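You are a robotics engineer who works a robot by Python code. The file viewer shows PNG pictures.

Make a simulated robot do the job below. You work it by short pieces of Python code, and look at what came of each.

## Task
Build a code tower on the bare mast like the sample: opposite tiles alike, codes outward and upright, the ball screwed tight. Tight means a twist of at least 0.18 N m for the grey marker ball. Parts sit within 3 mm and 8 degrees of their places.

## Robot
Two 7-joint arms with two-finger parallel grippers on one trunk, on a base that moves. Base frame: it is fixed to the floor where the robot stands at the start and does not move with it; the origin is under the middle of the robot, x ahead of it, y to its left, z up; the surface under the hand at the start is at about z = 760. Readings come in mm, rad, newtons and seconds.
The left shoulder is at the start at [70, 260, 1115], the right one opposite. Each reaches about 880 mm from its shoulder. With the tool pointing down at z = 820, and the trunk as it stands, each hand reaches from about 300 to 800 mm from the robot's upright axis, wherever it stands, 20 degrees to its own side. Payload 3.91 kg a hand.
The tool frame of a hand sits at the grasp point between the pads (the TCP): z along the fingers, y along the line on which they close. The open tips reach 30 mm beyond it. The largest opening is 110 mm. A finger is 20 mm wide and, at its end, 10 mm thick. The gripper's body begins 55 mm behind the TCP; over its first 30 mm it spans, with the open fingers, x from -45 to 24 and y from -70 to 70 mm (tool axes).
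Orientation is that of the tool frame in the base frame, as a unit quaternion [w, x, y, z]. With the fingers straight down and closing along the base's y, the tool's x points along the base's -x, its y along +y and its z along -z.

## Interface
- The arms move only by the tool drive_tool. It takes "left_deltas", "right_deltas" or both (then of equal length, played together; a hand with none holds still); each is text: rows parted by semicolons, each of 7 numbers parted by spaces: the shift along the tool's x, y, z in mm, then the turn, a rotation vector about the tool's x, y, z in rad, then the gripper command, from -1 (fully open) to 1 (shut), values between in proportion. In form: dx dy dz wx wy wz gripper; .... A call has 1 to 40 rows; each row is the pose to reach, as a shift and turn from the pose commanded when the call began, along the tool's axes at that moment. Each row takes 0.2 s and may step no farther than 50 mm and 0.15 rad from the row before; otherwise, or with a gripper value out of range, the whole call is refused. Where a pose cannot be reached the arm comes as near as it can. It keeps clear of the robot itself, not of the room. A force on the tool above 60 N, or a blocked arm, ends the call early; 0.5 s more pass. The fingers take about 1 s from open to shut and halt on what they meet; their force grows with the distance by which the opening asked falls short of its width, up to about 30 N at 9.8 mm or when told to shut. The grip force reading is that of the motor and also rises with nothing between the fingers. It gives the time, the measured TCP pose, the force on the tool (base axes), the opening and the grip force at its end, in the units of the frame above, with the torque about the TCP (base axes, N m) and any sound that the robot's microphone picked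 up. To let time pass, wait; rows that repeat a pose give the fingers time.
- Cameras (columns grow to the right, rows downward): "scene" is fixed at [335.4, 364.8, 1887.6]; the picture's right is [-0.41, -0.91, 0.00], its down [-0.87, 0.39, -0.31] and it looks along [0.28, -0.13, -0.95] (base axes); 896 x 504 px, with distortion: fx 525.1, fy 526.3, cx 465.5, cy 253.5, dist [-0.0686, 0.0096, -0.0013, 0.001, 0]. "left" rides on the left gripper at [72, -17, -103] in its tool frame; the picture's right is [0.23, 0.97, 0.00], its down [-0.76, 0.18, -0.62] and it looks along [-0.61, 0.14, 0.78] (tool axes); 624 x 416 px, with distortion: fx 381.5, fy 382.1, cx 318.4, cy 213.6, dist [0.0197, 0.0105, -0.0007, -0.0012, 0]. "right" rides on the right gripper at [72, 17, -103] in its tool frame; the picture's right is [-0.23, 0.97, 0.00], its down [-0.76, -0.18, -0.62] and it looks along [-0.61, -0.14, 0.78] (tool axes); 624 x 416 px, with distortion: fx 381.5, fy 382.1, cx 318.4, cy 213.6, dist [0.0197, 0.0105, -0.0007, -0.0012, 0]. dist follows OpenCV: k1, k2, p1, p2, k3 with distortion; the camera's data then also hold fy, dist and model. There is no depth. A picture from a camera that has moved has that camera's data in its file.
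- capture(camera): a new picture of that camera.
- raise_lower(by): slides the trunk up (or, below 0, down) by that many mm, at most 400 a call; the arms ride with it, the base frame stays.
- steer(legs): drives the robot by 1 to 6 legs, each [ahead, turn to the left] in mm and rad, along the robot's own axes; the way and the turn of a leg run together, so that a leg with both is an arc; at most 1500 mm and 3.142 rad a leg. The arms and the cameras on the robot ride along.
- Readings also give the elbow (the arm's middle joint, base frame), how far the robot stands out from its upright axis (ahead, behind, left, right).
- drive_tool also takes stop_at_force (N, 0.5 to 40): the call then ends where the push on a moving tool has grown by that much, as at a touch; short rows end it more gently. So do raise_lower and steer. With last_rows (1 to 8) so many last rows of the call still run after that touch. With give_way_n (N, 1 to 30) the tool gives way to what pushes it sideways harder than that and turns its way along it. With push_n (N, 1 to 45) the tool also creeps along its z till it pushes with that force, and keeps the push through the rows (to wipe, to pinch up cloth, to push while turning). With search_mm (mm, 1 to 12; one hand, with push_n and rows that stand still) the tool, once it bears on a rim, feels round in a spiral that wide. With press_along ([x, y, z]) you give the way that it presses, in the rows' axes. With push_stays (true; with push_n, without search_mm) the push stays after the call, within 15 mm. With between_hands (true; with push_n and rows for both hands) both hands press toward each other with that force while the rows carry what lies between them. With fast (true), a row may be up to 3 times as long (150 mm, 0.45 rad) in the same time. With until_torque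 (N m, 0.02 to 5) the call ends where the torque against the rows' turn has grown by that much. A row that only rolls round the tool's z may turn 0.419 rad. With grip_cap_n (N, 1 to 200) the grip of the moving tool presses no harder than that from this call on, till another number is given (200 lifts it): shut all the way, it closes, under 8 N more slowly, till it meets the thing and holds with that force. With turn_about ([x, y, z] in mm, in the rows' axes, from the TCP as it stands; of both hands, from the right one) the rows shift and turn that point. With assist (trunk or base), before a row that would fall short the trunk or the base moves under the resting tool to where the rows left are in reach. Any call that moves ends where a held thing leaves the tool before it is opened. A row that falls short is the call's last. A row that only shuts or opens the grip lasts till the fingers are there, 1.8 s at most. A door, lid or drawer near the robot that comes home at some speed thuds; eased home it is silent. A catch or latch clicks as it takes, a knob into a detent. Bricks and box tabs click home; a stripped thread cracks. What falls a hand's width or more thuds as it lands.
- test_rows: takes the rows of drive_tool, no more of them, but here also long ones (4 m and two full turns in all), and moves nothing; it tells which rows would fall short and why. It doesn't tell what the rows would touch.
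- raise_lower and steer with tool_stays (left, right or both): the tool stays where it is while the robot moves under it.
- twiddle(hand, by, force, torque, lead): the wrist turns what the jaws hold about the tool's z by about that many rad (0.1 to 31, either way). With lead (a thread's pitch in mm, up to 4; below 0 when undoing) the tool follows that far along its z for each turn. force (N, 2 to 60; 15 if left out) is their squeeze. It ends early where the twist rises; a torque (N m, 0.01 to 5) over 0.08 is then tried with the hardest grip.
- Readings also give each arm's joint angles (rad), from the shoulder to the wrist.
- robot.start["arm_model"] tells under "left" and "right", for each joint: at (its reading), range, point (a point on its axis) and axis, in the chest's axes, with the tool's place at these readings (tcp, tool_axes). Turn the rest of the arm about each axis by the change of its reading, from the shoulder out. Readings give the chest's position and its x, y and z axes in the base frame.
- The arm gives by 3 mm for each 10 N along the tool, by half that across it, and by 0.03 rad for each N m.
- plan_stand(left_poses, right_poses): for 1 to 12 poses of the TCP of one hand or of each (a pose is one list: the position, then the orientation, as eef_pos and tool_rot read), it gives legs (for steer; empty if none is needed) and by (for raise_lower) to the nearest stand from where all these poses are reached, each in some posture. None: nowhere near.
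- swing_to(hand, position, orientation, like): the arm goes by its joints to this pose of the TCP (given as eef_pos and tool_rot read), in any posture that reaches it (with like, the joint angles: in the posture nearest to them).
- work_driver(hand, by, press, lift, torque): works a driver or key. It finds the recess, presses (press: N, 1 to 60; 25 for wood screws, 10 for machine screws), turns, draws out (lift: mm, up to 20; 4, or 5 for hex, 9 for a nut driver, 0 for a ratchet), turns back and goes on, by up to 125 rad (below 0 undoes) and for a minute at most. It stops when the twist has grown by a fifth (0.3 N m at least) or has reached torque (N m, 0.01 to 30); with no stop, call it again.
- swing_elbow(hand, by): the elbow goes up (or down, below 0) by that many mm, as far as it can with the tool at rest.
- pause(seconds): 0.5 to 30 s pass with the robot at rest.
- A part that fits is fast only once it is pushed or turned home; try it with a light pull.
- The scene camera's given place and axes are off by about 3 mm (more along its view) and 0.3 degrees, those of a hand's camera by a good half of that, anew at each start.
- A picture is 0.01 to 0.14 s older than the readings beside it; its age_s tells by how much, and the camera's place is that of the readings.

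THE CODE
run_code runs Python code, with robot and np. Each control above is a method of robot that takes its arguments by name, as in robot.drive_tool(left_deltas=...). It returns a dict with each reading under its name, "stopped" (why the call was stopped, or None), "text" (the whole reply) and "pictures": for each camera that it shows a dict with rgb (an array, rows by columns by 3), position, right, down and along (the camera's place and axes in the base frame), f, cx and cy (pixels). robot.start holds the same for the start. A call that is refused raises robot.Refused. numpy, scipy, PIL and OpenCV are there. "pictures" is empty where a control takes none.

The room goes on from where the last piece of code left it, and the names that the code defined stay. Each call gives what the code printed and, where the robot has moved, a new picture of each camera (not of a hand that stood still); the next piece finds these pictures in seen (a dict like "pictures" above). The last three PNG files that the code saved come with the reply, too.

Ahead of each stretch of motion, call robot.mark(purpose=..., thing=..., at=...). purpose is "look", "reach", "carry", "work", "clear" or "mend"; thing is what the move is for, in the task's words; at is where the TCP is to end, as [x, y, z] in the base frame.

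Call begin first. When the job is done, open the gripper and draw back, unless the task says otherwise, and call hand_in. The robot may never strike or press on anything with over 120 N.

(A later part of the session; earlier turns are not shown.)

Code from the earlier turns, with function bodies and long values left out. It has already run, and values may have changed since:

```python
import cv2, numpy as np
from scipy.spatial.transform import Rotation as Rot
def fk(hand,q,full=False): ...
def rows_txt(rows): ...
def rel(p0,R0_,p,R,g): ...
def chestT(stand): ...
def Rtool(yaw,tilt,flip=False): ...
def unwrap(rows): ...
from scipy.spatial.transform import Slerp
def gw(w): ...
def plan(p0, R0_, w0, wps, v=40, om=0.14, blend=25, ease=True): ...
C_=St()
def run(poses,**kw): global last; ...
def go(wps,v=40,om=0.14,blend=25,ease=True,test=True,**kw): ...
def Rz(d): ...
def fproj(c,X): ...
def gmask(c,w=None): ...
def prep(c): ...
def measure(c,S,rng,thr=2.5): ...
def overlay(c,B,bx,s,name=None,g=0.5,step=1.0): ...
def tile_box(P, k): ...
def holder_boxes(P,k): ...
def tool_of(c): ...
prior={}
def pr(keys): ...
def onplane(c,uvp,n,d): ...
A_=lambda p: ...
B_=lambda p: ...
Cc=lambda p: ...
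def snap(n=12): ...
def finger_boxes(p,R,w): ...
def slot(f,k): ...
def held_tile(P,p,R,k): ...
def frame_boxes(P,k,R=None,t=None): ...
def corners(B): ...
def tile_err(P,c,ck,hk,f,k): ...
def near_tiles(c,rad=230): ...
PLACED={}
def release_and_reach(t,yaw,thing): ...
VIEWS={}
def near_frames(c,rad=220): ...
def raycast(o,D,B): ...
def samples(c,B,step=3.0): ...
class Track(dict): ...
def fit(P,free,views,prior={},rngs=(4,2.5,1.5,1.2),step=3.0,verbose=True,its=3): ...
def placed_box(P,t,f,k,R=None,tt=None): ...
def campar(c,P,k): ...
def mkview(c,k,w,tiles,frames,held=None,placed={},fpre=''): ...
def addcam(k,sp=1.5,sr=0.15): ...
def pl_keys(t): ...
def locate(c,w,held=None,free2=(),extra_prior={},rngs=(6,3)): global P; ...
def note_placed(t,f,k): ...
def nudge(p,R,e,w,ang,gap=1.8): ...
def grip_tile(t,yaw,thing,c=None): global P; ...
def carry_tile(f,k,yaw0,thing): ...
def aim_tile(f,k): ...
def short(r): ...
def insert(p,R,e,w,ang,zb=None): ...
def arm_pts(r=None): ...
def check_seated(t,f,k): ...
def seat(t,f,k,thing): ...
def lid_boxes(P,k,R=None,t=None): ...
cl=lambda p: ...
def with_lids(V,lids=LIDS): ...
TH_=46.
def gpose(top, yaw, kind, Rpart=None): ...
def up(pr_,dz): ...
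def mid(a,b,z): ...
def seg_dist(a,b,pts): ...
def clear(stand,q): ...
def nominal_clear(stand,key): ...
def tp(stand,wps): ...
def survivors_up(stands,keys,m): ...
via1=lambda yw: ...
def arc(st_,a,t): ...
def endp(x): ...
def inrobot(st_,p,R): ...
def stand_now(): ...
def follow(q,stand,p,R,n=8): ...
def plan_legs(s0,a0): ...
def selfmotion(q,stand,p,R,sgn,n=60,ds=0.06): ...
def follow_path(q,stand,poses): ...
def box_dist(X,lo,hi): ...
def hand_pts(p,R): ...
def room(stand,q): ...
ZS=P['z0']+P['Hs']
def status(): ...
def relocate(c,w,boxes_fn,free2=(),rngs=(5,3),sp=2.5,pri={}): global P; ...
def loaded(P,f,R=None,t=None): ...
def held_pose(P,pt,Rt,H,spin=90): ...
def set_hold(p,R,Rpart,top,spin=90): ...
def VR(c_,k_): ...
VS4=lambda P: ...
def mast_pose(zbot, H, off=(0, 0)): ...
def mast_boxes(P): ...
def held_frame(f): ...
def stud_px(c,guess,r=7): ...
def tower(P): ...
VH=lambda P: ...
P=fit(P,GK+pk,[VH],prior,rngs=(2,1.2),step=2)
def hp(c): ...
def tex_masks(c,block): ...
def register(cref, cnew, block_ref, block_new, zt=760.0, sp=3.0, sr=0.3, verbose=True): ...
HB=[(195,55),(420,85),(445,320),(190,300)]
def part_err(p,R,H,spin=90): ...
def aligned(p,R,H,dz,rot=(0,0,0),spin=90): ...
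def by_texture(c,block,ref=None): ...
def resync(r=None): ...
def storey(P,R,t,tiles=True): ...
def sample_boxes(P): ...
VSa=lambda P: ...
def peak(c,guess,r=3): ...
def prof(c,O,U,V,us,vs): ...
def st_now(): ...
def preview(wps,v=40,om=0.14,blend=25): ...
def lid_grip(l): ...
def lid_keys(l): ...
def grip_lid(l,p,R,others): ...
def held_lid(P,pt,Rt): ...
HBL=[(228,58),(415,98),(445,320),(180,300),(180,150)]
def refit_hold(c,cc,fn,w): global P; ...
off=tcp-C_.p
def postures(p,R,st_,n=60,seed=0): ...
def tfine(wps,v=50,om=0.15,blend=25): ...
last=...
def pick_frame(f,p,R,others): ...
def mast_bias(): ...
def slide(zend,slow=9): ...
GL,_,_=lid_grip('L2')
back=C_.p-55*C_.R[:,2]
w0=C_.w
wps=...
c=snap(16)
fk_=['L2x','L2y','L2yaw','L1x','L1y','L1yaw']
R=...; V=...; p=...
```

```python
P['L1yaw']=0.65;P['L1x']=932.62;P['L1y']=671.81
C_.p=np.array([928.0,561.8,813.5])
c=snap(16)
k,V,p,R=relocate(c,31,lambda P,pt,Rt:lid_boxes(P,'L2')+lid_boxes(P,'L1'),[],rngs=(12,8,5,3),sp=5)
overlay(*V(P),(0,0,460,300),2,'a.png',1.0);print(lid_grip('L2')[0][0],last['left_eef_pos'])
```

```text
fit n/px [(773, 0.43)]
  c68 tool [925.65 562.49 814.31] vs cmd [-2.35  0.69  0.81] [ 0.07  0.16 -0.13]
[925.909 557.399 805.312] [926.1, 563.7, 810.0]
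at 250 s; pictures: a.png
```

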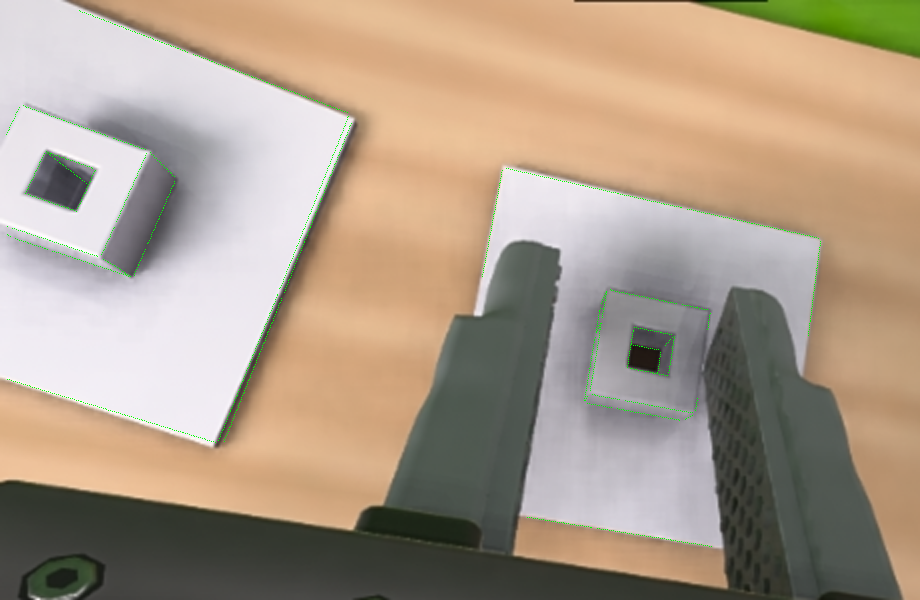

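```python
def refine(k,free,pri):
    global P
    c,V=VIEWS[k];cam=[k+a for a in('x','y','z','rx','ry','rz')]
    P=fit(P,cam+list(free),[V],dict(prior,**pri),rngs=(3,2,1.5,1.2),step=2);pr(free)
    p,R=tool_of(campar(c,P,k));print('  tool',p.round(2),np.degrees(Rot.from_matrix(R@C_.R.T).as_rotvec()).round(2));return p,R
fk_=['L1x','L1y','L1yaw','L2yaw']
p,R=refine(k,fk_,{a:(P[a],1.5) for a in fk_});overlay(*V(P),(0,0,460,300),2,'a.png',1.0);print(lid_grip('L2')[0][0]-p)
```

```text
fit n/px [(870, 0.12)]
{'L1x': 931.79, 'L1y': 670.7, 'L1yaw': -0.34, 'L2yaw': 8.99}
  tool [925.51 562.44 813.65] [-0.25 -0.07  0.21]
[ 0.4   -5.044 -8.336]
at 250 s; pictures: a.png
```

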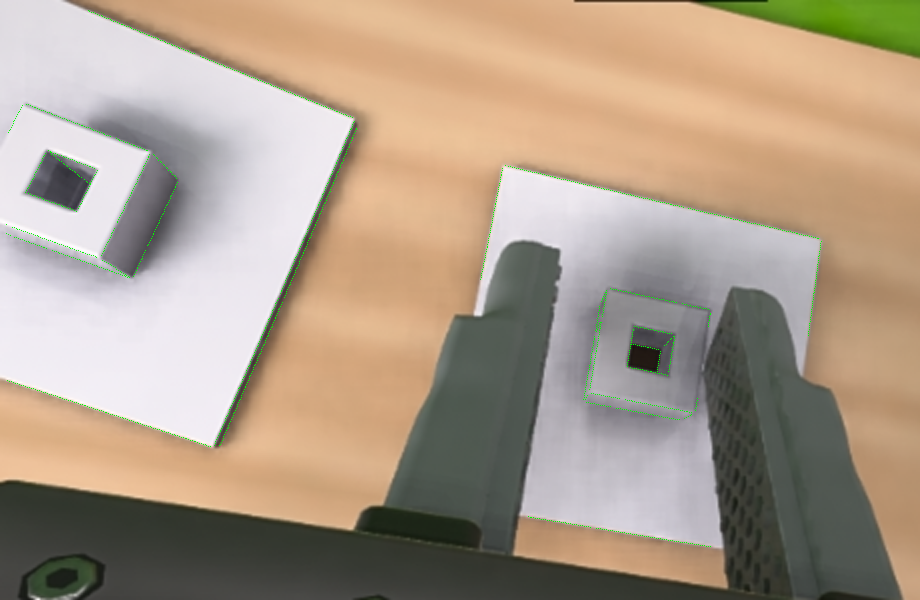

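```python
C_.p=p-[0,0,0.2];C_.R=Slerp([0,1],Rot.from_matrix([C_.R,R]))(0.7).as_matrix()
G,Rl,top=lid_grip('L2')
robot.mark(purpose='mend',thing='lid',at=G[0].tolist())
ps=[(p+[0,-1,1.5],G[1],31),(np.r_[G[0][:2]+[0,1],p[2]+1.2],G[1],31),(np.r_[G[0][:2],p[2]-1],G[1],31),(G[0]+[0,0,3.5],G[1],31),(G[0]+[0,0,1],G[1],31),(G[0],G[1],31)]
r=run(ps,stop_at_force=4)
if not r['stopped']:
    robot.mark(purpose='reach',thing='lid',at=G[0].tolist())
    run([(C_.p,C_.R,0)])
    c=snap(16);lk=lid_keys('L2')
    k,V,p,R=relocate(c,21,lambda P,pt,Rt:lid_boxes(P,'L2')+lid_boxes(P,'L1'),[],rngs=(10,6,3),sp=4)
    p,R=refine(k,lk,{a:(P.get(a,0),1.5 if a[2:] in('x','y','yaw') else 0.6) for a in lk})
    G,Rl,top=lid_grip('L2');set_hold(p,R,Rl,top,0);C_.p=p.copy();H=P['LH']
    overlay(*V(P),(0,0,460,300),2,'a.png',1.0)
```

```text
t 251.6 p [924.  559.1 802.4] F [-0.8, 0.0, 0.3] w 31.0 stop None | cmd [925.9 557.4 805.3] []
t 252.1 p [924.4 559.  802. ] F [0.5, -0.2, -0.5] w 21.5 stop None | cmd [925.9 557.4 805.3] []
  fit n/px [(749, 0.11)]
  c69 tool [925.52 557.05 804.25] vs cmd [-0.39 -0.35 -1.06] [-0.16 -0.03  0.16]
  fit n/px [(750, 0.1)]
{'L2x': 940.33, 'L2y': 559.59, 'L2yaw': 8.99, 'L2dz': -0.07, 'L2rx': 0.18, 'L2ry': 0.28}
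  tool [925.56 556.93 804.17] [-0.03  0.07  0.16]
{'gx': 15.1, 'gy': 0.24, 'gz': -16.42, 'gyaw': -0.16, 'grx': 0.2, 'gry': 0.21}
at 252 s; pictures: scene, left, a.png
```

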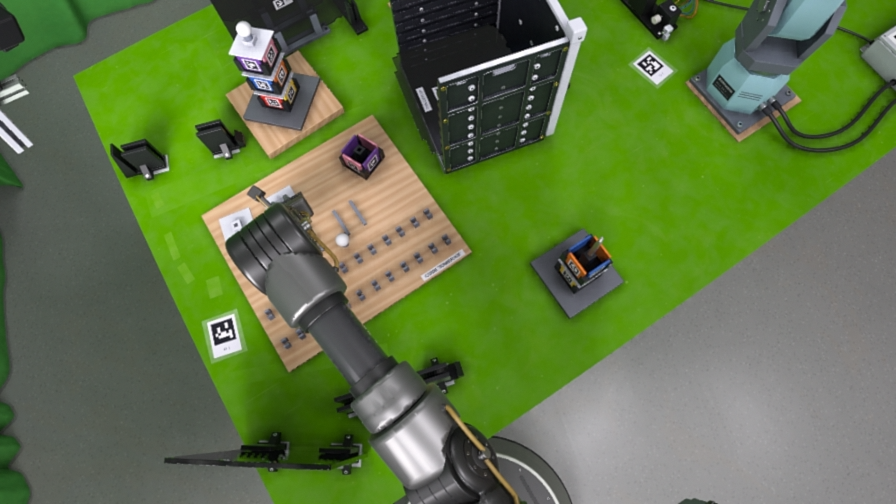

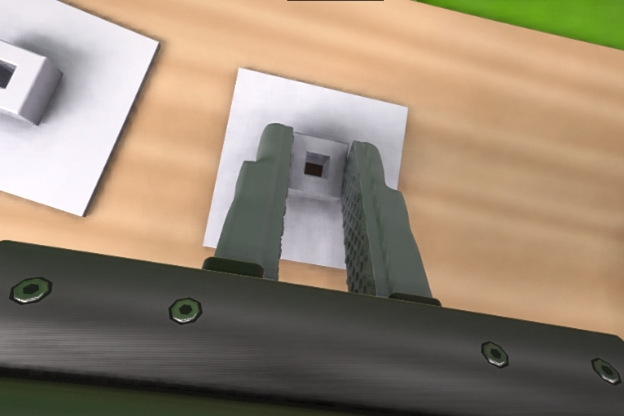

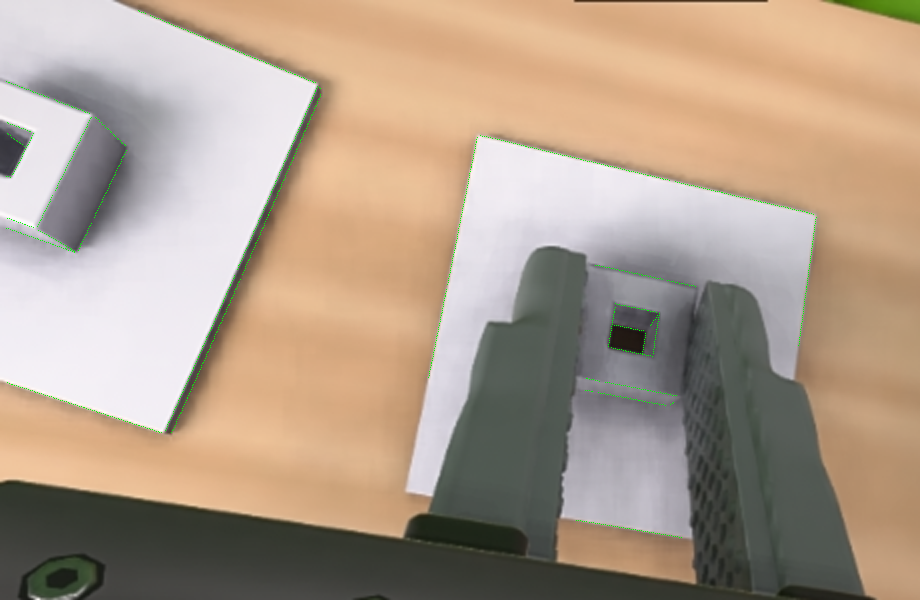

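```python
M_=mast_pose(P['Mtop']+8,H);b=mast_bias();print(b,M_[0])
wps=[(C_.p+[0,0,70],C_.R,0),(np.array([810,410,955.]),Rtool(-30,TH_,True),0),(np.array([665,115,1052.]),Rtool(-76,TH_,True),0),(M_[0]+b+[35,22,8],M_[1],0),(M_[0]+b,M_[1],0)]
vv=[20,38,38,34,15];bl=[40,80,60,20]
preview(wps,vv,0.13,bl)
poses=plan(C_.p,C_.R,0,wps,vv,0.13,bl)+[(M_[0]+b-[0,0,d],M_[1],0) for d in range(20,120,15)]
t=robot.test_rows(left_deltas=rows_txt(unwrap([rel(C_.p,C_.R,p_,R_,gw(w)) for p_,R_,w in poses])))['text'];print(len(poses),t[:300])
assert 'every row is in reach' in t
robot.mark(purpose='carry',thing='lid',at=[523,28,932])
r=go(wps,v=vv,om=0.13,blend=bl);C_.p=C_.p-b;status()
c=snap(24);cc,p,R=by_texture(c,[HBL]);refit_hold(c,cc,held_lid,21.4)
e,rot=part_err(p,R,H,0);print(e,rot)
overlay(dict(cc,rgb=c['rgb']),held_lid(P,p,R)+finger_boxes(p,R,21.4)+mast_boxes(P),(170,40,450,310),3,'a.png',0.8)
```

```text
[-1.539  0.93   2.172] [ 522.664   28.038 1036.782]
  rows 26 room [100.  23. 103. 783.] sv 0.336 end q [-0.27  2.53 -0.41  2.36  0.08 -0.41 -0.7 ] min [-0.27  1.89 -2.14  1.44 -0.05 -0.41 -1.  ] max [ 0.62  2.53 -0.41  2.36  0.32 -0.1  -0.15] [ 521.  329. 1434.]
   every row is in reach
33 every row is in reach
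t 257.8 p [ 518.8   29.2 1034.8] F [0.1, 0.4, -0.3] w 21.4 stop None | cmd [ 521.1   29.  1039. ] []
  q [-0.19  2.34 -0.22  2.36 -0.26 -0.41 -0.67] elbow [566.9, 363.7, 1393.7] room chassis/mast/panel/zmin [ 265.   25.  132. 1008.]
  reg [5819 6811] res 0.45 dx [-0.84 -3.24 -0.66  0.49 -0.22  0.27] sd [0.14 0.14 0.15 0.01 0.01 0.01]
  tool [ 522.42   25.79 1035.86] vs cmd [-0.24 -2.25 -0.92] [ 0.49 -0.22  0.27] reading [518.8, 29.2, 1034.8]
  fit n/px [(331, 0.09)]
{'gx': 15.01, 'gy': 0.14, 'gz': -16.27, 'gyaw': -0.11, 'grx': 0.21, 'gry': 0.05}
[-0.155 -1.947  7.103] [ 0.333 -0.255  0.32 ]
at 258 s; pictures: scene, left, a.png
```

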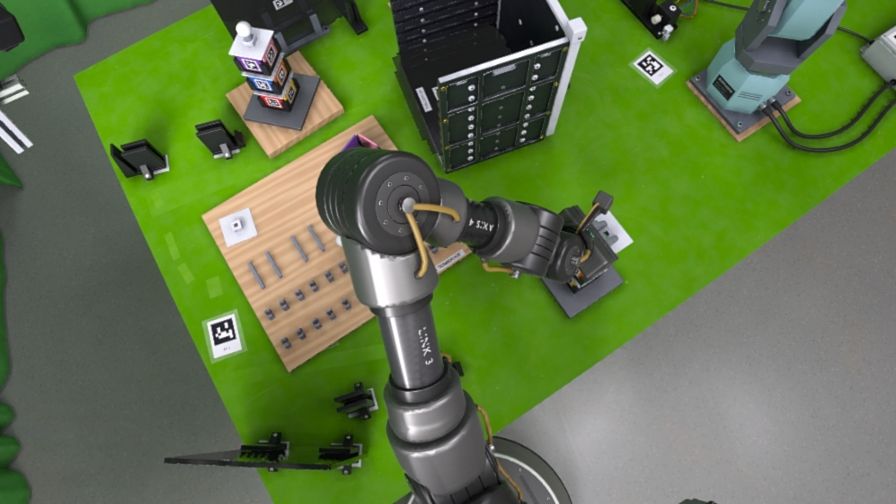

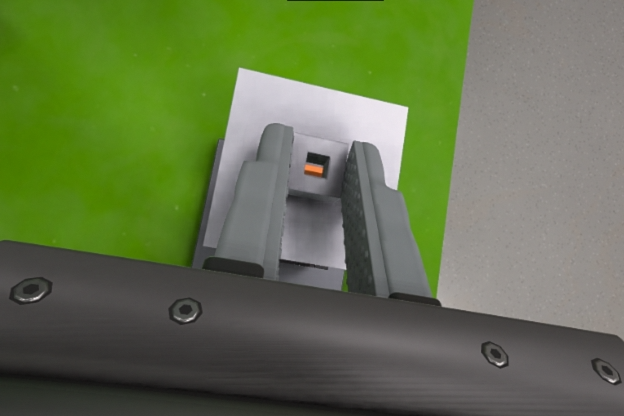

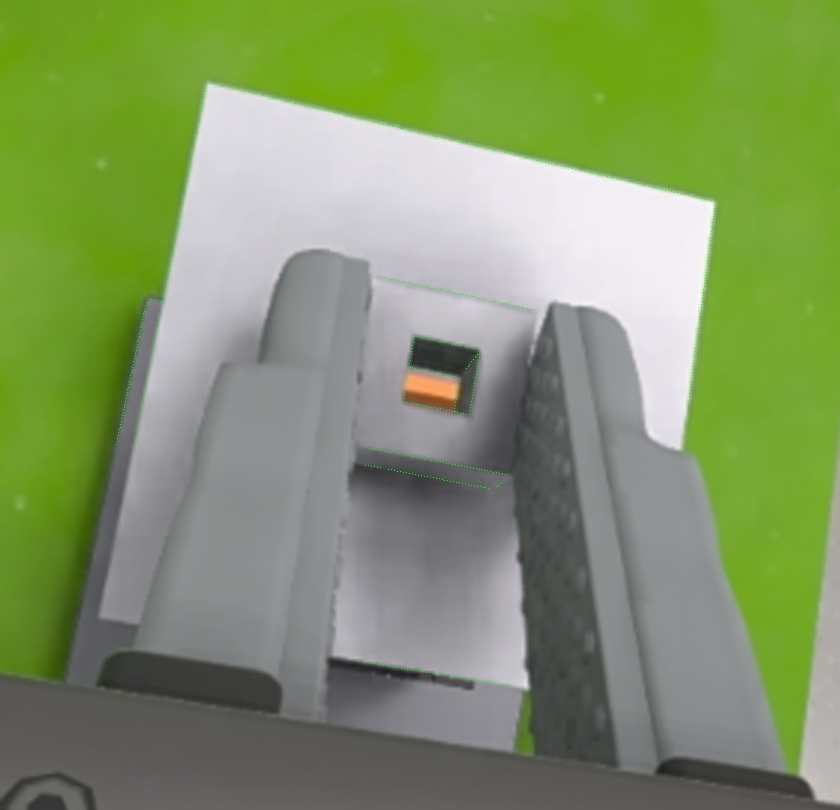

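```python
pa,Ra=aligned(p,R,H,0,-rot*0.7,0);print(pa)
C_.p,C_.R=p.copy(),R.copy()
r=run([(pa+[0,0,d],Ra,0) for d in [5,2.5]],stop_at_force=4)
c=snap(24);cc,p,R=by_texture(c,[HBL]);e,rot=part_err(p,R,H,0);print(e,rot)
overlay(dict(cc,rgb=c['rgb']),held_lid(P,p,R)+finger_boxes(p,R,21.4)+mast_boxes(P),(270,120,370,220),8,'a.png',0.8)
```

```text
[ 522.733   27.87  1028.704]
t 258.7 p [ 519.7   31.4 1030.3] F [0.6, 1.1, 0.0] w 21.4 stop None | cmd [ 522.7   27.9 1031.2] []
  reg [5586 6917] res 0.46 dx [ 0.67  0.92 -0.58 -0.2   0.1  -0.27] sd [0.14 0.14 0.15 0.01 0.01 0.01]
  tool [ 523.05   28.41 1030.74] vs cmd [ 0.32  0.54 -0.47] [-0.2   0.1  -0.27] reading [519.7, 31.4, 1030.3]
[0.195 0.421 2.081] [-0.104  0.026 -0.177]
at 259 s; pictures: scene, left, a.png
```

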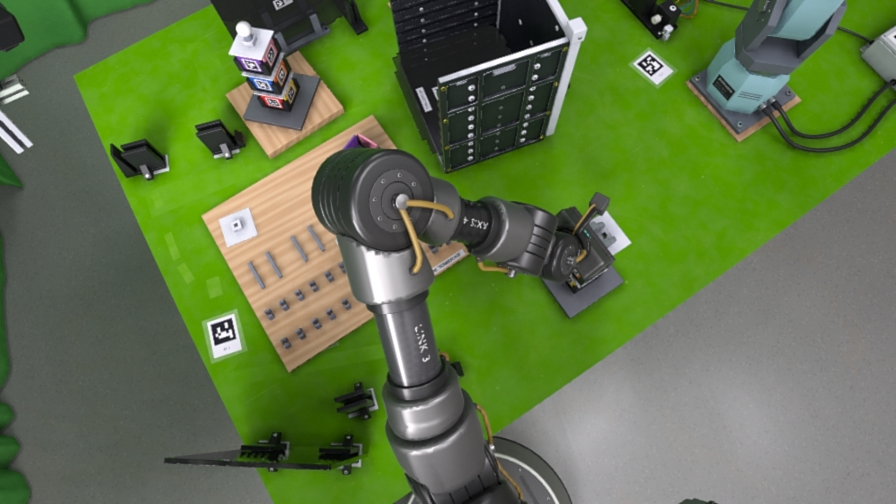

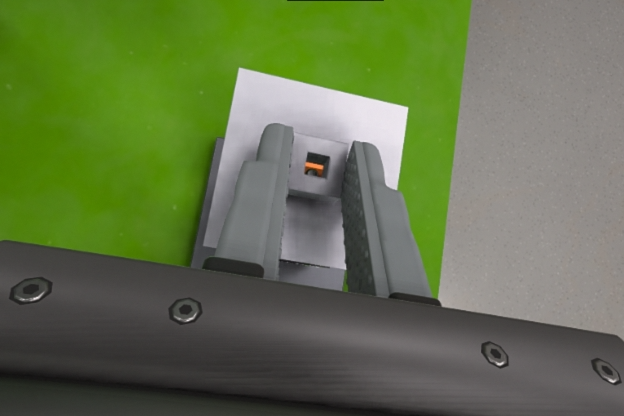

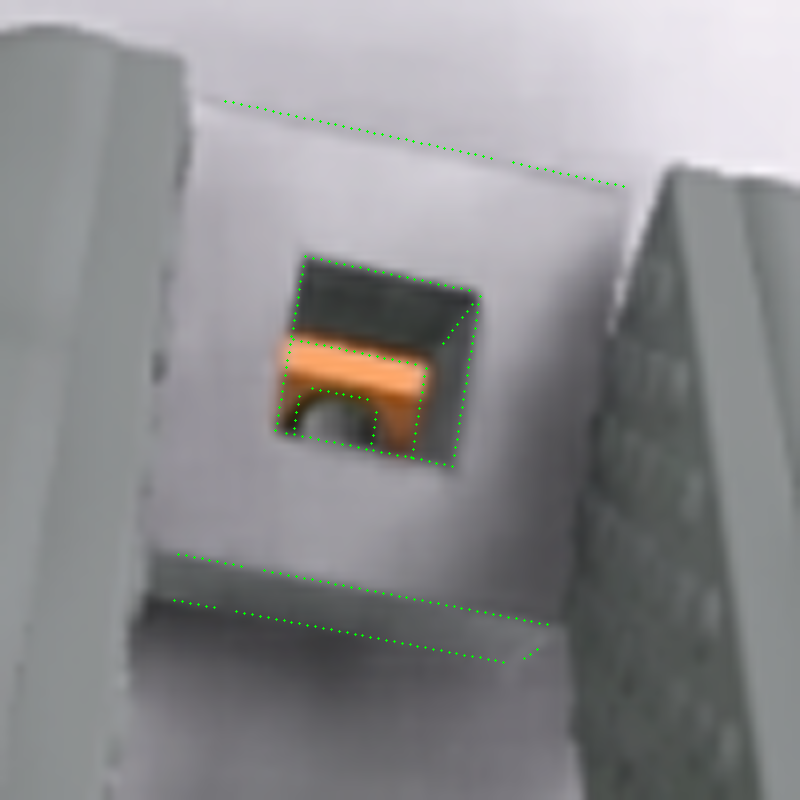

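```python
pa,Ra=aligned(p,R,H,e[2],-rot*0.5,0);pa[:2]=0.5*(pa[:2]+p[:2])
C_.p,C_.R=p.copy(),R.copy()
r=run([(pa-[0,0,d],Ra,0) for d in [0.7]+list(np.arange(4,41,3.5))],stop_at_force=4)
if not r['stopped']: r=slide(931.3);print(r['left_contact_force'],r['left_wrist_torque'],r['left_eef_pos'][2]+P['gz']-H)
```

```text
t 261.4 p [521.1  31.9 991.6] F [-0.9, -0.3, -0.8] w 21.4 stop None | cmd [522.9  28.2 991.7] []
t 264.0 p [520.7  30.8 940.7] F [-1.1, 0.2, 1.2] w 21.4 stop None | cmd [522.9  28.2 940.3] []
  q [-0.47  2.1  -0.14  2.33 -0.17 -0.63 -0.92] elbow [623.9, 335.7, 1301.1] room chassis/mast/panel/zmin [237.  20. 132. 912.]
t 266.0 p [520.1  30.6 931.3] F [-0.1, 0.2, 1.1] w 21.4 stop stopped in row 8 (left hand): the force on the tool changed by as much as was asked; the commanded pose now lies on the row's line, as far along as the tool got | cmd [522.9  28.2 924.8] ["stopped in row 8 (left hand): the force on the tool changed by as much as was asked; the commanded pose now lies on the row's line, as far along as the tool got"]
  q [-0.5   2.08 -0.12  2.33 -0.16 -0.65 -0.94] elbow [628.5, 334.6, 1292.8] room chassis/mast/panel/zmin [232.  20. 132. 904.]
[-0.1, 0.2, 1.1] [-0.01, 0.0, 0.04] 900.3051197057265
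at 266 s; pictures: scene, left
```

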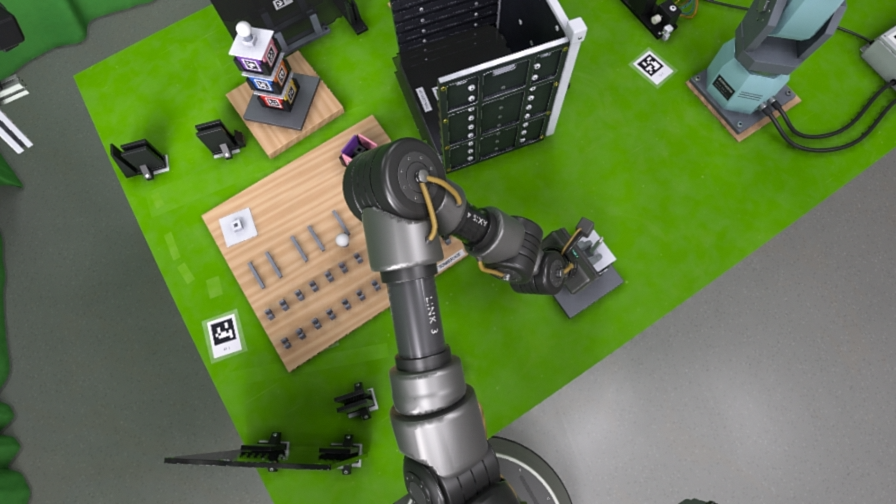

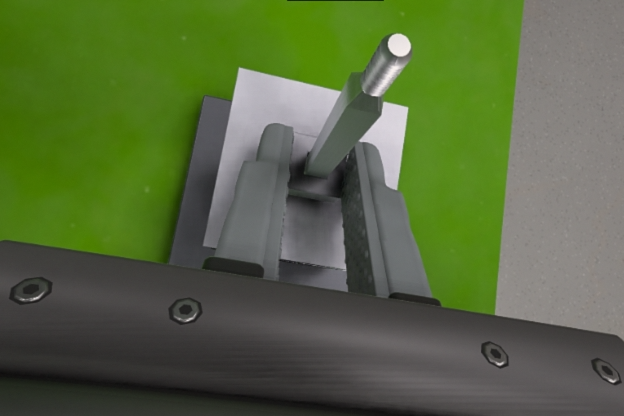

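```python
resync();print(C_.p)
f='F3';G=gpose((P[f+'x'],P[f+'y'],ZS),P[f+'yaw']-90,'F');print(G[0])
back=C_.p-50*C_.R[:,2]
w0=C_.w;C_.w=31
wps=[(back,C_.R,31),(np.array([720,270,955.]),Rtool(-70,TH_,True),27),(G[0]+[-25,-4,54],G[1],27),(G[0]+[3,0,38],G[1],27)]
vv=[18,40,40,18];bl=[25,90,15]
preview(wps,vv,0.14,bl)
for m in (0,20):
    d=np.array([m,0,0])
    seq=wps[:2]+[(G[0]+[-25,-4,54]+d,G[1],27),(G[0]+[0,0,40]+d,G[1],27),(G[0]+d,G[1],27),(G[0]+[0,0,85]+d,G[1],27),(np.array([745,255,1055.]),Rtool(-74,TH_,True),27),mast_pose(P['Mtop']+9,54.2)+(27,)]
    print(m,tfine(seq,blend=[25,90,15,0,0,30,60]))
C_.w=w0
```

```text
[522.942  28.187 931.9  ]
[964.545 359.569 838.31 ]
  rows 20 room [100.  20.  97. 849.] sv 0.181 end q [ 0.91  1.85 -2.11  1.01  0.44  0.47 -1.06] min [-0.46  1.85 -2.11  1.01 -0.2  -0.64 -1.37] max [ 0.91  2.25 -0.15  2.45  0.44  0.47 -0.91] [ 645.  522. 1184.]
   every row is in reach
0 (27, 'every row is in reach')
20 (27, 'every row is in reach')
at 266 s; pictures: scene
```

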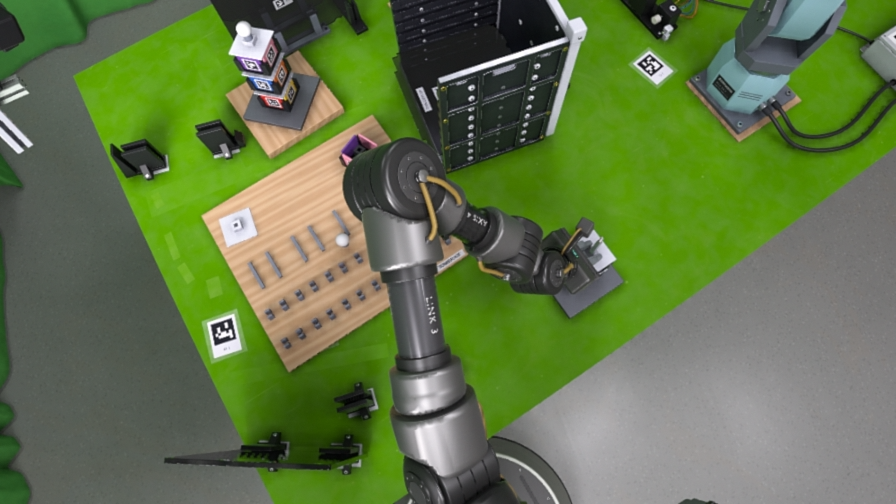

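```python
robot.mark(purpose='clear',thing='lid',at=back.tolist())
run([(C_.p,C_.R,31)])
robot.mark(purpose='reach',thing='frame',at=(G[0]+[0,0,40]).tolist())
r=go(wps,v=vv,om=0.14,blend=bl);status()
c=snap(16)
k,V,p,R=relocate(c,27.4,lambda P,pt,Rt:loaded(P,'F3'),[],rngs=(12,8,5,3),sp=5)
overlay(*V(P),(170,20,450,300),3,'a.png',0.6)
```

```text
t 266.5 p [520.4  30.4 931. ] F [-0.2, 0.6, 0.4] w 31.3 stop None | cmd [522.9  28.2 931.9] []
t 270.8 p [963.8 361.8 875.1] F [-0.3, -0.3, -0.1] w 27.3 stop None | cmd [967.5 359.6 876.3] []
  q [ 0.87  1.84 -2.13  1.    0.49  0.45 -1.02] elbow [644.9, 517.9, 1185.5] room chassis/mast/panel/zmin [141. 417.  99. 848.]
  fit n/px [(388, 0.23)]
  c70 tool [964.81 359.96 877.35] vs cmd [-2.73  0.39  1.04] [ 0.05  0.35 -0.19]
at 271 s; pictures: scene, left, a.png
```

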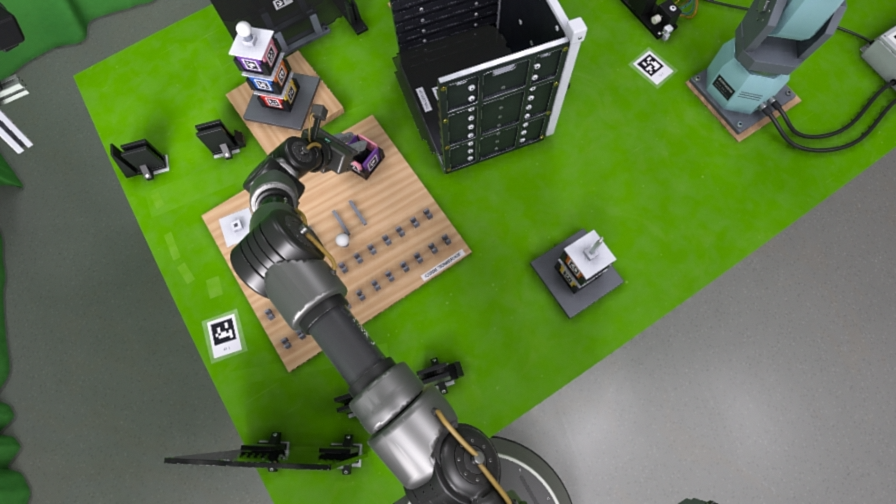

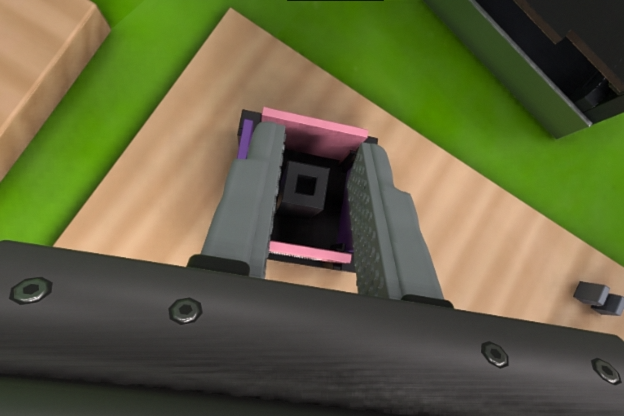

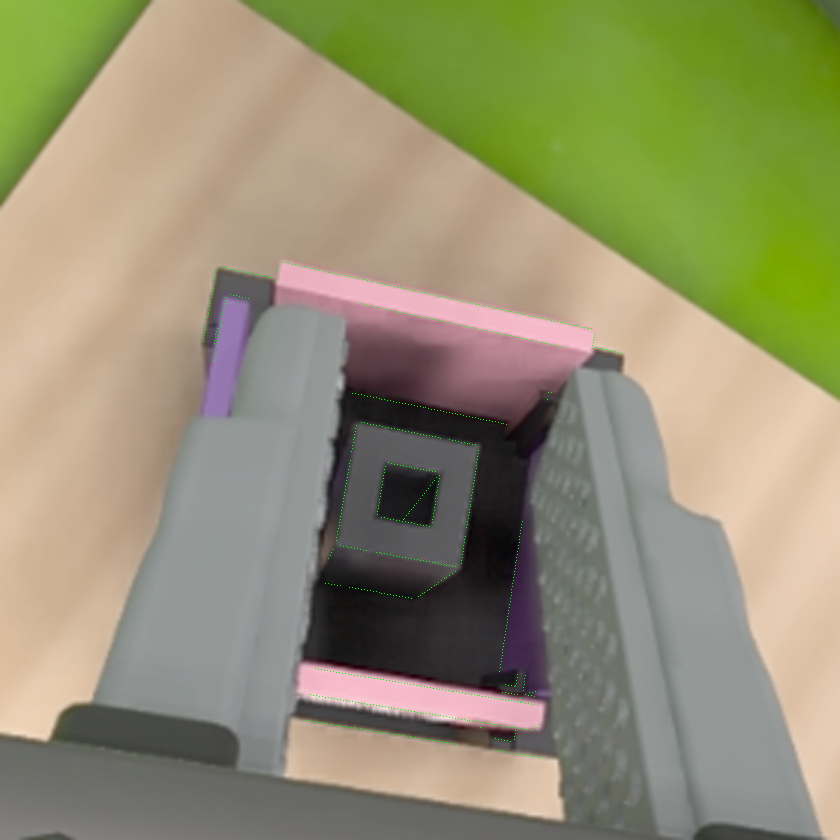

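```python
r,G=pick_frame('F3',p,R,None)
assert not r['stopped']
run([(C_.p,C_.R,0)])
c=snap(16)
k,V,p,R=relocate(c,19.3,lambda P,pt,Rt:loaded(P,'F3'),[],rngs=(10,6,3),sp=3)
set_hold(p,R,Rz(P[f+'yaw']),np.array([P[f+'x'],P[f+'y'],ZS]));C_.p=p.copy();H=P['Hs']
overlay(*V(P),(170,20,450,300),3,'a.png',0.6)
M_=mast_pose(P['Mtop']+8,H);b=mast_bias();print(M_[0],b)
wps=[(C_.p+[0,0,60],C_.R,0),(np.array([745,255,1045.]),Rtool(-74,TH_,True),0),(M_[0]+b+[45,45,8],M_[1],0),(M_[0]+b,M_[1],0)]
vv=[18,36,36,16];bl=[35,80,30]
preview(wps,vv,0.12,bl)
```

```text
t 272.9 p [963.9 362.  834.8] F [-0.9, -0.9, -0.4] w 27.3 stop None | cmd [964.5 359.6 838.3] []
  q [ 1.13  1.76 -2.47  0.91  0.59  0.42 -0.96] elbow [649.1, 507.4, 1148.6] room chassis/mast/panel/zmin [140. 411.  97. 809.]
t 273.4 p [964.1 362.  835.3] F [-0.6, 0.1, 0.3] w 19.0 stop None | cmd [964.5 359.6 838.3] []
  fit n/px [(528, 0.28)]
  c71 tool [963.85 359.63 839.09] vs cmd [-0.69  0.06  0.78] [-0.3  -0.01  0.08]
{'gx': 13.97, 'gy': 0.57, 'gz': -11.85, 'gyaw': -0.08, 'grx': 0.15, 'gry': 0.26}
[ 522.515   26.861 1071.702] [-2.948  0.626  3.794]
  rows 24 room [ 80.  57.  97. 818.] sv 0.11 end q [-0.21  2.66 -0.48  2.35  0.16 -0.3  -0.65] min [-0.21  1.77 -2.37  0.93  0.16 -0.3  -1.22] max [ 1.04  2.66 -0.48  2.35  0.57  0.44 -0.65] [ 479.  335. 1466.]
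   every row is in reach
at 273 s; pictures: scene, left, a.png
```

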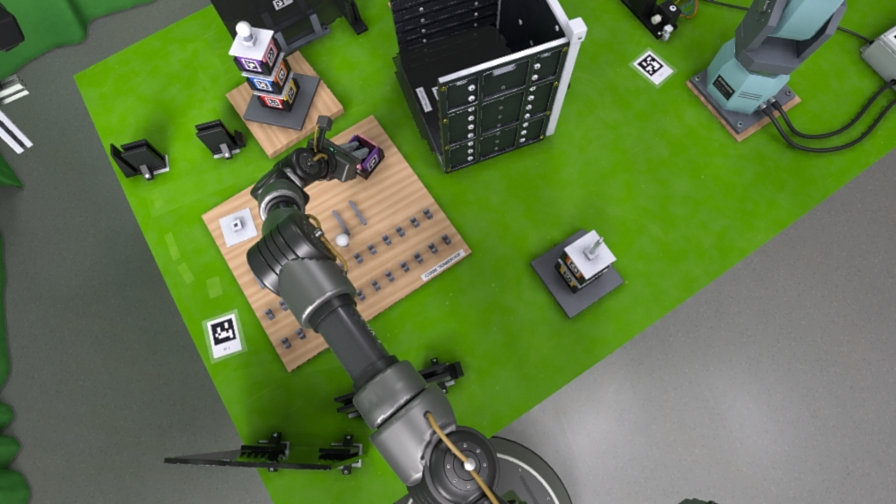

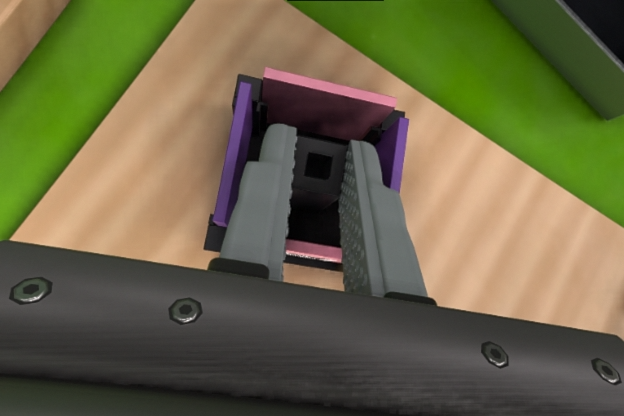

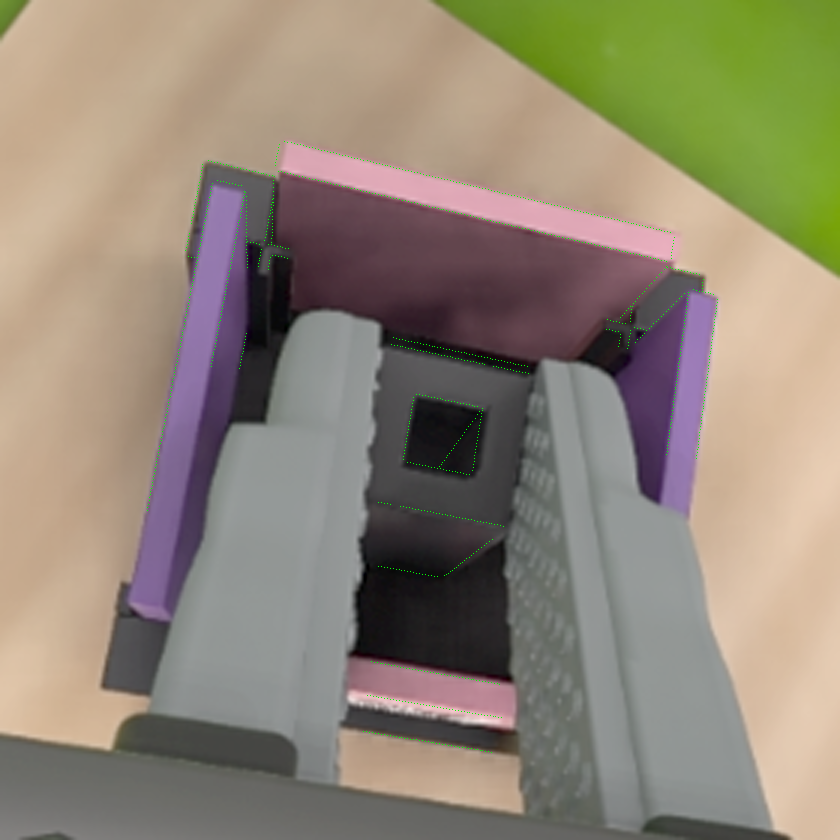

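```python
tk=[tn+s for tn,(ff,kk) in PLACED.items() if ff=='F3' for s in('_o','_a','_l')]
tpri={a:(0,0.6 if a[-1]!='l' else 1.0) for a in tk}
p,R=refine(k,tk,tpri)
set_hold(p,R,Rz(P[f+'yaw']),np.array([P[f+'x'],P[f+'y'],ZS]));C_.p=p.copy()
overlay(*V(P),(170,20,450,300),3,'b.png',0.6)
M_=mast_pose(P['Mtop']+8,H);b=mast_bias();print(M_[0],b)
wps=[(C_.p+[0,0,60],C_.R,0),(np.array([745,255,1045.]),Rtool(-74,TH_,True),0),(M_[0]+b+[45,45,8],M_[1],0),(M_[0]+b,M_[1],0)]
poses=plan(C_.p,C_.R,0,wps,vv,0.12,bl)+[(M_[0]+b-[0,0,d],M_[1],0) for d in range(20,110,15)]
t=robot.test_rows(left_deltas=rows_txt(unwrap([rel(C_.p,C_.R,p_,R_,gw(w)) for p_,R_,w in poses])))['text'];print(len(poses),t[:300])
assert 'every row is in reach' in t
robot.mark(purpose='carry',thing='frame',at=[523,27,980])
r=go(wps,v=vv,om=0.12,blend=bl);C_.p=C_.p-b;status()
c=snap(24);cc,p,R=by_texture(c,[HB]);refit_hold(c,cc,held_frame('F3'),19.0)
e,rot=part_err(p,R,H,90);print(e,rot)
overlay(dict(cc,rgb=c['rgb']),held_frame('F3')(P,p,R)+finger_boxes(p,R,19.0)+mast_boxes(P),(170,40,450,310),3,'a.png',0.7)
```

```text
fit n/px [(595, 0.17)]
{'purR_o': -0.11, 'purR_a': -0.03, 'purR_l': -0.06, 'pinkM_o': 1.03, 'pinkM_a': 0.34, 'pinkM_l': -0.91, 'pinkN_o': -0.19, 'pinkN_a': -0.0, 'pinkN_l': -0.43, 'purM_o': 0.21, 'purM_a': 0.47, 'purM_l': 0.16}
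  tool [964.22 359.44 839.18] [-0.06  0.18  0.05]
{'gx': 13.67, 'gy': 0.37, 'gz': -11.86, 'gyaw': -0.05, 'grx': 0.18, 'gry': -0.05}
[ 522.78    26.544 1071.793] [-2.58   0.44   3.885]
30 every row is in reach
t 278.7 p [ 519.7   28.2 1072.8] F [-1.0, -0.6, -0.1] w 19.0 stop None | cmd [ 520.2   27.  1075.7] []
  q [-0.08  2.31 -0.15  2.34 -0.4  -0.31 -0.63] elbow [571.3, 391.2, 1394.2] room chassis/mast/panel/zmin [ 265.   56.  133. 1044.]
  reg [6999 6582] res 0.39 dx [-0.23 -0.96 -0.22 -0.03 -0.23  0.14] sd [0.16 0.15 0.16 0.01 0.01 0.01]
  tool [ 523.11   25.49 1071.54] vs cmd [ 0.33 -1.06 -0.26] [-0.03 -0.23  0.14] reading [519.7, 28.2, 1072.8]
  fit n/px [(600, 0.16)]
{'gx': 13.76, 'gy': 0.13, 'gz': -11.48, 'gyaw': -0.07, 'grx': 0.32, 'gry': -0.09}
[ 0.545 -1.228  8.143] [-0.051 -0.373  0.127]
at 279 s; pictures: scene, left, b.png, a.png
```

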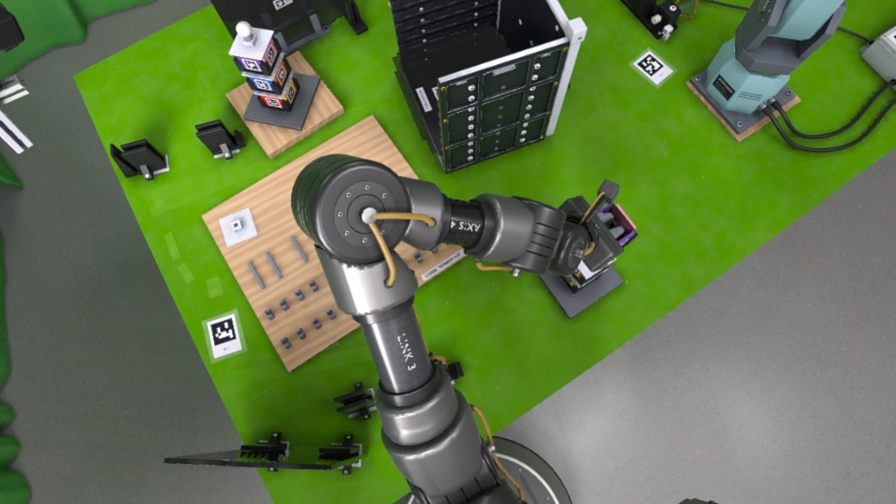

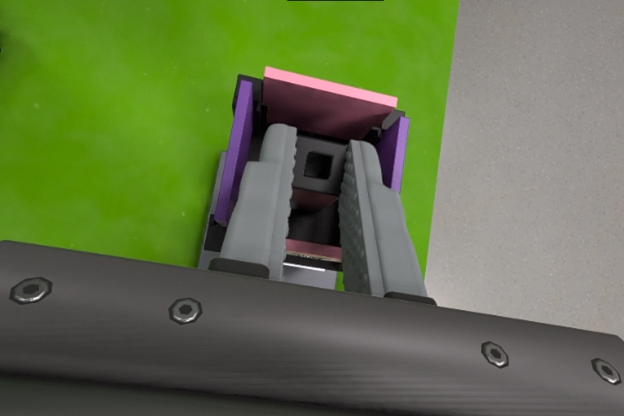

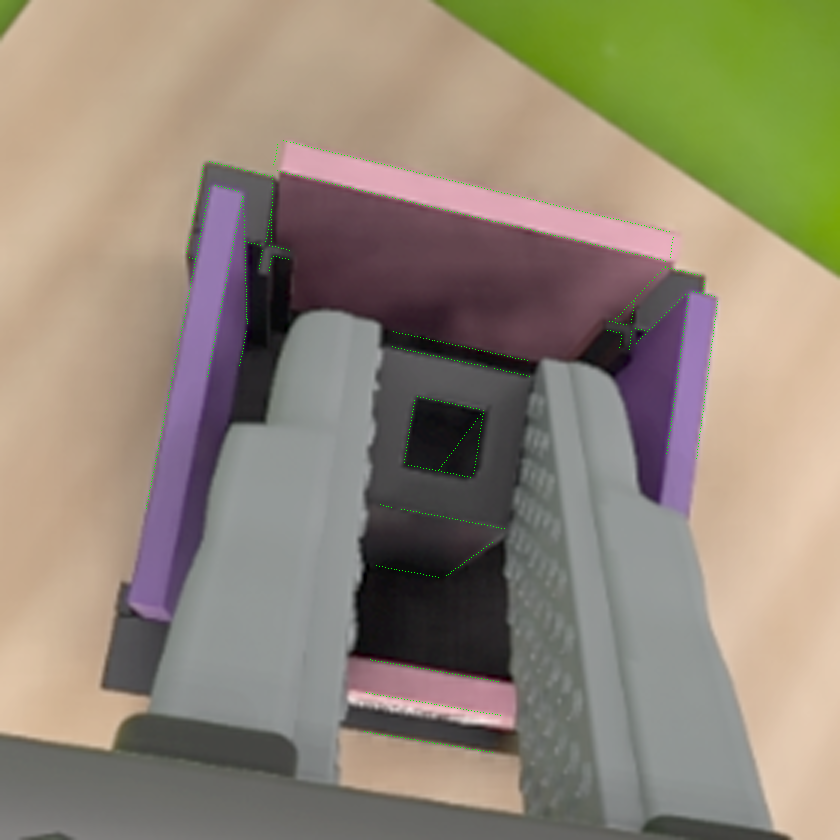

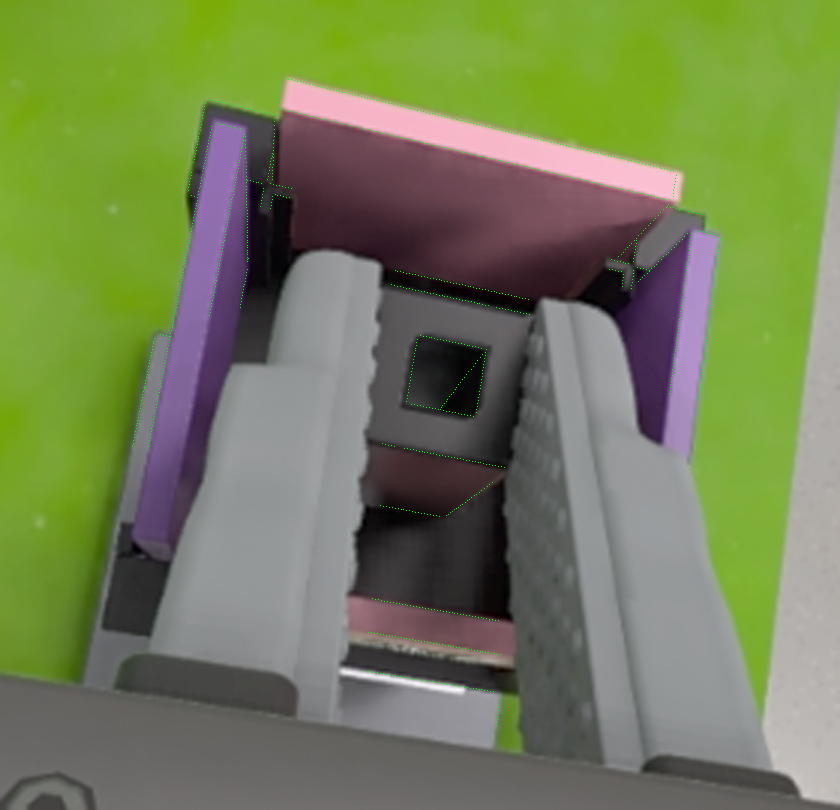

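```python
pa,Ra=aligned(p,R,H,0,-rot*0.7,90);print(pa)
C_.p,C_.R=p.copy(),R.copy()
r=run([(pa+[0,0,d],Ra,0) for d in [6,4,2.5]+list(np.arange(0.5,-42,-3.5))],stop_at_force=4)
if not r['stopped']: r=slide(981.3);print(r['left_contact_force'],r['left_wrist_torque'],r['left_eef_pos'][2]+P['gz']-H)
```

```text
[ 522.889   26.678 1063.412]
t 282.3 p [ 519.5   29.8 1023. ] F [0.4, -0.4, -0.6] w 19.0 stop None | cmd [ 522.9   26.7 1021.9] []
t 284.3 p [519.9  30.3 991.1] F [-0.1, -0.8, -2.0] w 19.0 stop None | cmd [522.9  26.7 990.3] []
  q [-0.29  2.14 -0.12  2.36 -0.35 -0.52 -0.76] elbow [612.3, 361.3, 1334.3] room chassis/mast/panel/zmin [264.  19. 132. 963.]
t 286.3 p [520.6  30.1 982. ] F [-0.8, -0.2, -0.8] w 19.0 stop stopped in row 8 (left hand): the force on the tool changed by as much as was asked; the commanded pose now lies on the row's line, as far along as the tool got | cmd [522.9  26.7 974.8] ["stopped in row 8 (left hand): the force on the tool changed by as much as was asked; the commanded pose now lies on the row's line, as far along as the tool got"]
  q [-0.31  2.13 -0.11  2.35 -0.34 -0.54 -0.78] elbow [617.6, 352.8, 1324.1] room chassis/mast/panel/zmin [259.  19. 132. 955.]
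[-0.8, -0.2, -0.8] [0.01, -0.03, 0.0] 916.3021224900183
at 286 s; pictures: scene, left
```

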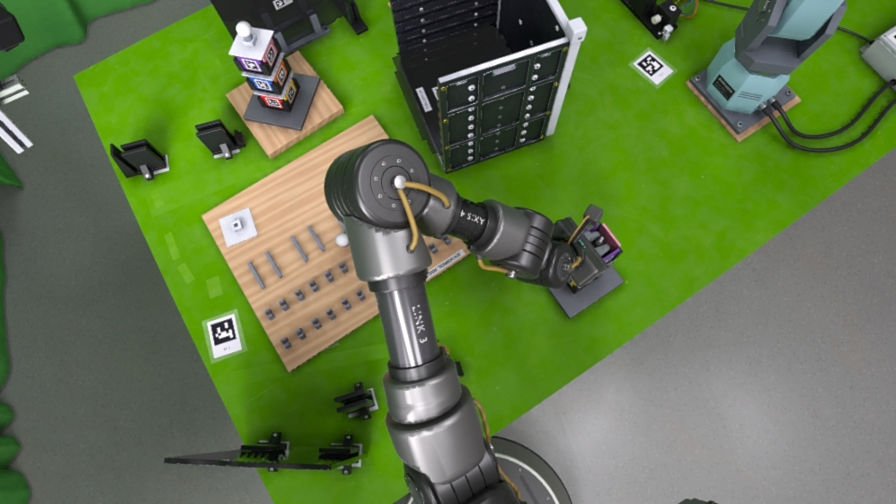

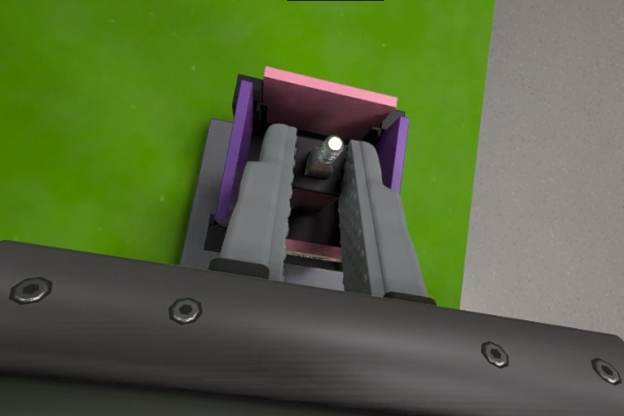

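```python
resync();print(C_.p)
GL,_,_=lid_grip('L1');print(GL[0])
back=C_.p-52*C_.R[:,2]
w0=C_.w;C_.w=27
wps=[(back,C_.R,27),(np.array([660,200,1005.]),Rtool(-64,TH_,True),31),(np.array([820,470,930.]),Rtool(-20,TH_,True),31),(GL[0]+[-8,-18,46],GL[1],31),(GL[0]+[2,0,30],GL[1],31)]
vv=[18,40,40,40,18];bl=[25,80,80,15]
preview(wps,vv,0.14,bl)
seq=wps+[(GL[0],GL[1],31),(GL[0]+[0,0,60],GL[1],31),(np.array([810,430,955.]),Rtool(-30,TH_,True),0),(np.array([665,115,1052.]),Rtool(-76,TH_,True),0),(np.array([523,28,1036.]),C_.R,0)]
print(tfine(seq,blend=[25,80,80,15,0,0,30,80,60]));C_.w=w0
st_=st_now();Q=postures(GL[0]+off,GL[1],st_,50);c_,Rc_=chestT(st_)
for qq in Q[np.argsort(Q[:,2])][::2]:
    _,_,pts,_=fk('left',qq,True);print(qq.round(2),(c_+Rc_@pts[3]).round(0),room(st_,qq).round(0))
```

```text
[522.889  26.678 982.6  ]
[917.192 670.788 805.312]
  rows 25 room [140.  19.  51. 808.] sv 0.223 end q [ 1.33  2.29 -2.37  1.28  0.01 -0.09 -0.89] min [-0.28  2.13 -2.37  1.28 -0.41 -0.54 -1.08] max [ 1.33  2.41 -0.14  2.47  0.01 -0.09 -0.75] [ 556.  673. 1185.]
   every row is in reach
(34, 'every row is in reach')
[-0.05  1.52 -2.56  1.12  0.82 -0.59  0.33] [ 656.  479. 1115.] [295. 395. 100. 775.]
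[-0.07  1.52 -2.54  1.12  0.82 -0.59  0.33] [ 656.  479. 1115.] [295. 395. 100. 775.]
[-0.19  1.53 -2.4   1.12  0.82 -0.58  0.31] [ 655.  481. 1117.] [296. 396.  99. 775.]
[ 1.95  2.53 -1.85  1.18 -0.57 -0.27 -1.69] [ 494.  705. 1032.] [418. 428. -17. 775.]
[-1.1   1.54 -1.42  1.13  0.8  -0.54  0.25] [ 655.  489. 1125.] [303. 401.  98. 775.]
[-1.12  1.53 -1.39  1.13  0.8  -0.54  0.25] [ 655.  489. 1126.] [303. 401.  98. 775.]
[ 2.95  1.61  0.74  1.12  0.82 -0.58  0.31] [ 655.  481. 1117.] [296. 396.  99. 775.]
[-1.1   0.59  1.4   1.16 -0.64 -0.33 -1.81] [ 489.  698. 1008.] [418. 428. -19. 775.]
[ 2.29  1.61  1.46  1.12  0.81 -0.55  0.27] [ 655.  487. 1123.] [301. 400.  99. 775.]
[-0.79  0.56  1.75  1.12 -0.82 -0.58 -2.23] [487. 655. 941.] [418. 428. -10. 775.]
[ 1.91  1.61  1.87  1.13  0.8  -0.54  0.25] [ 654.  490. 1127.] [304. 401.  98. 775.]
[ 1.55  1.62  2.26  1.13  0.79 -0.52  0.22] [ 654.  494. 1131.] [308. 403.  98. 775.]
[-0.18  0.69  2.32  1.17 -0.61 -1.15  2.99] [533. 509. 880.] [395. 399.  65. 775.]
[ 0.23  0.97  2.44  1.19  0.51 -1.19  1.54] [607. 423. 952.] [282. 345. 101. 775.]
at 286 s; pictures: scene
```

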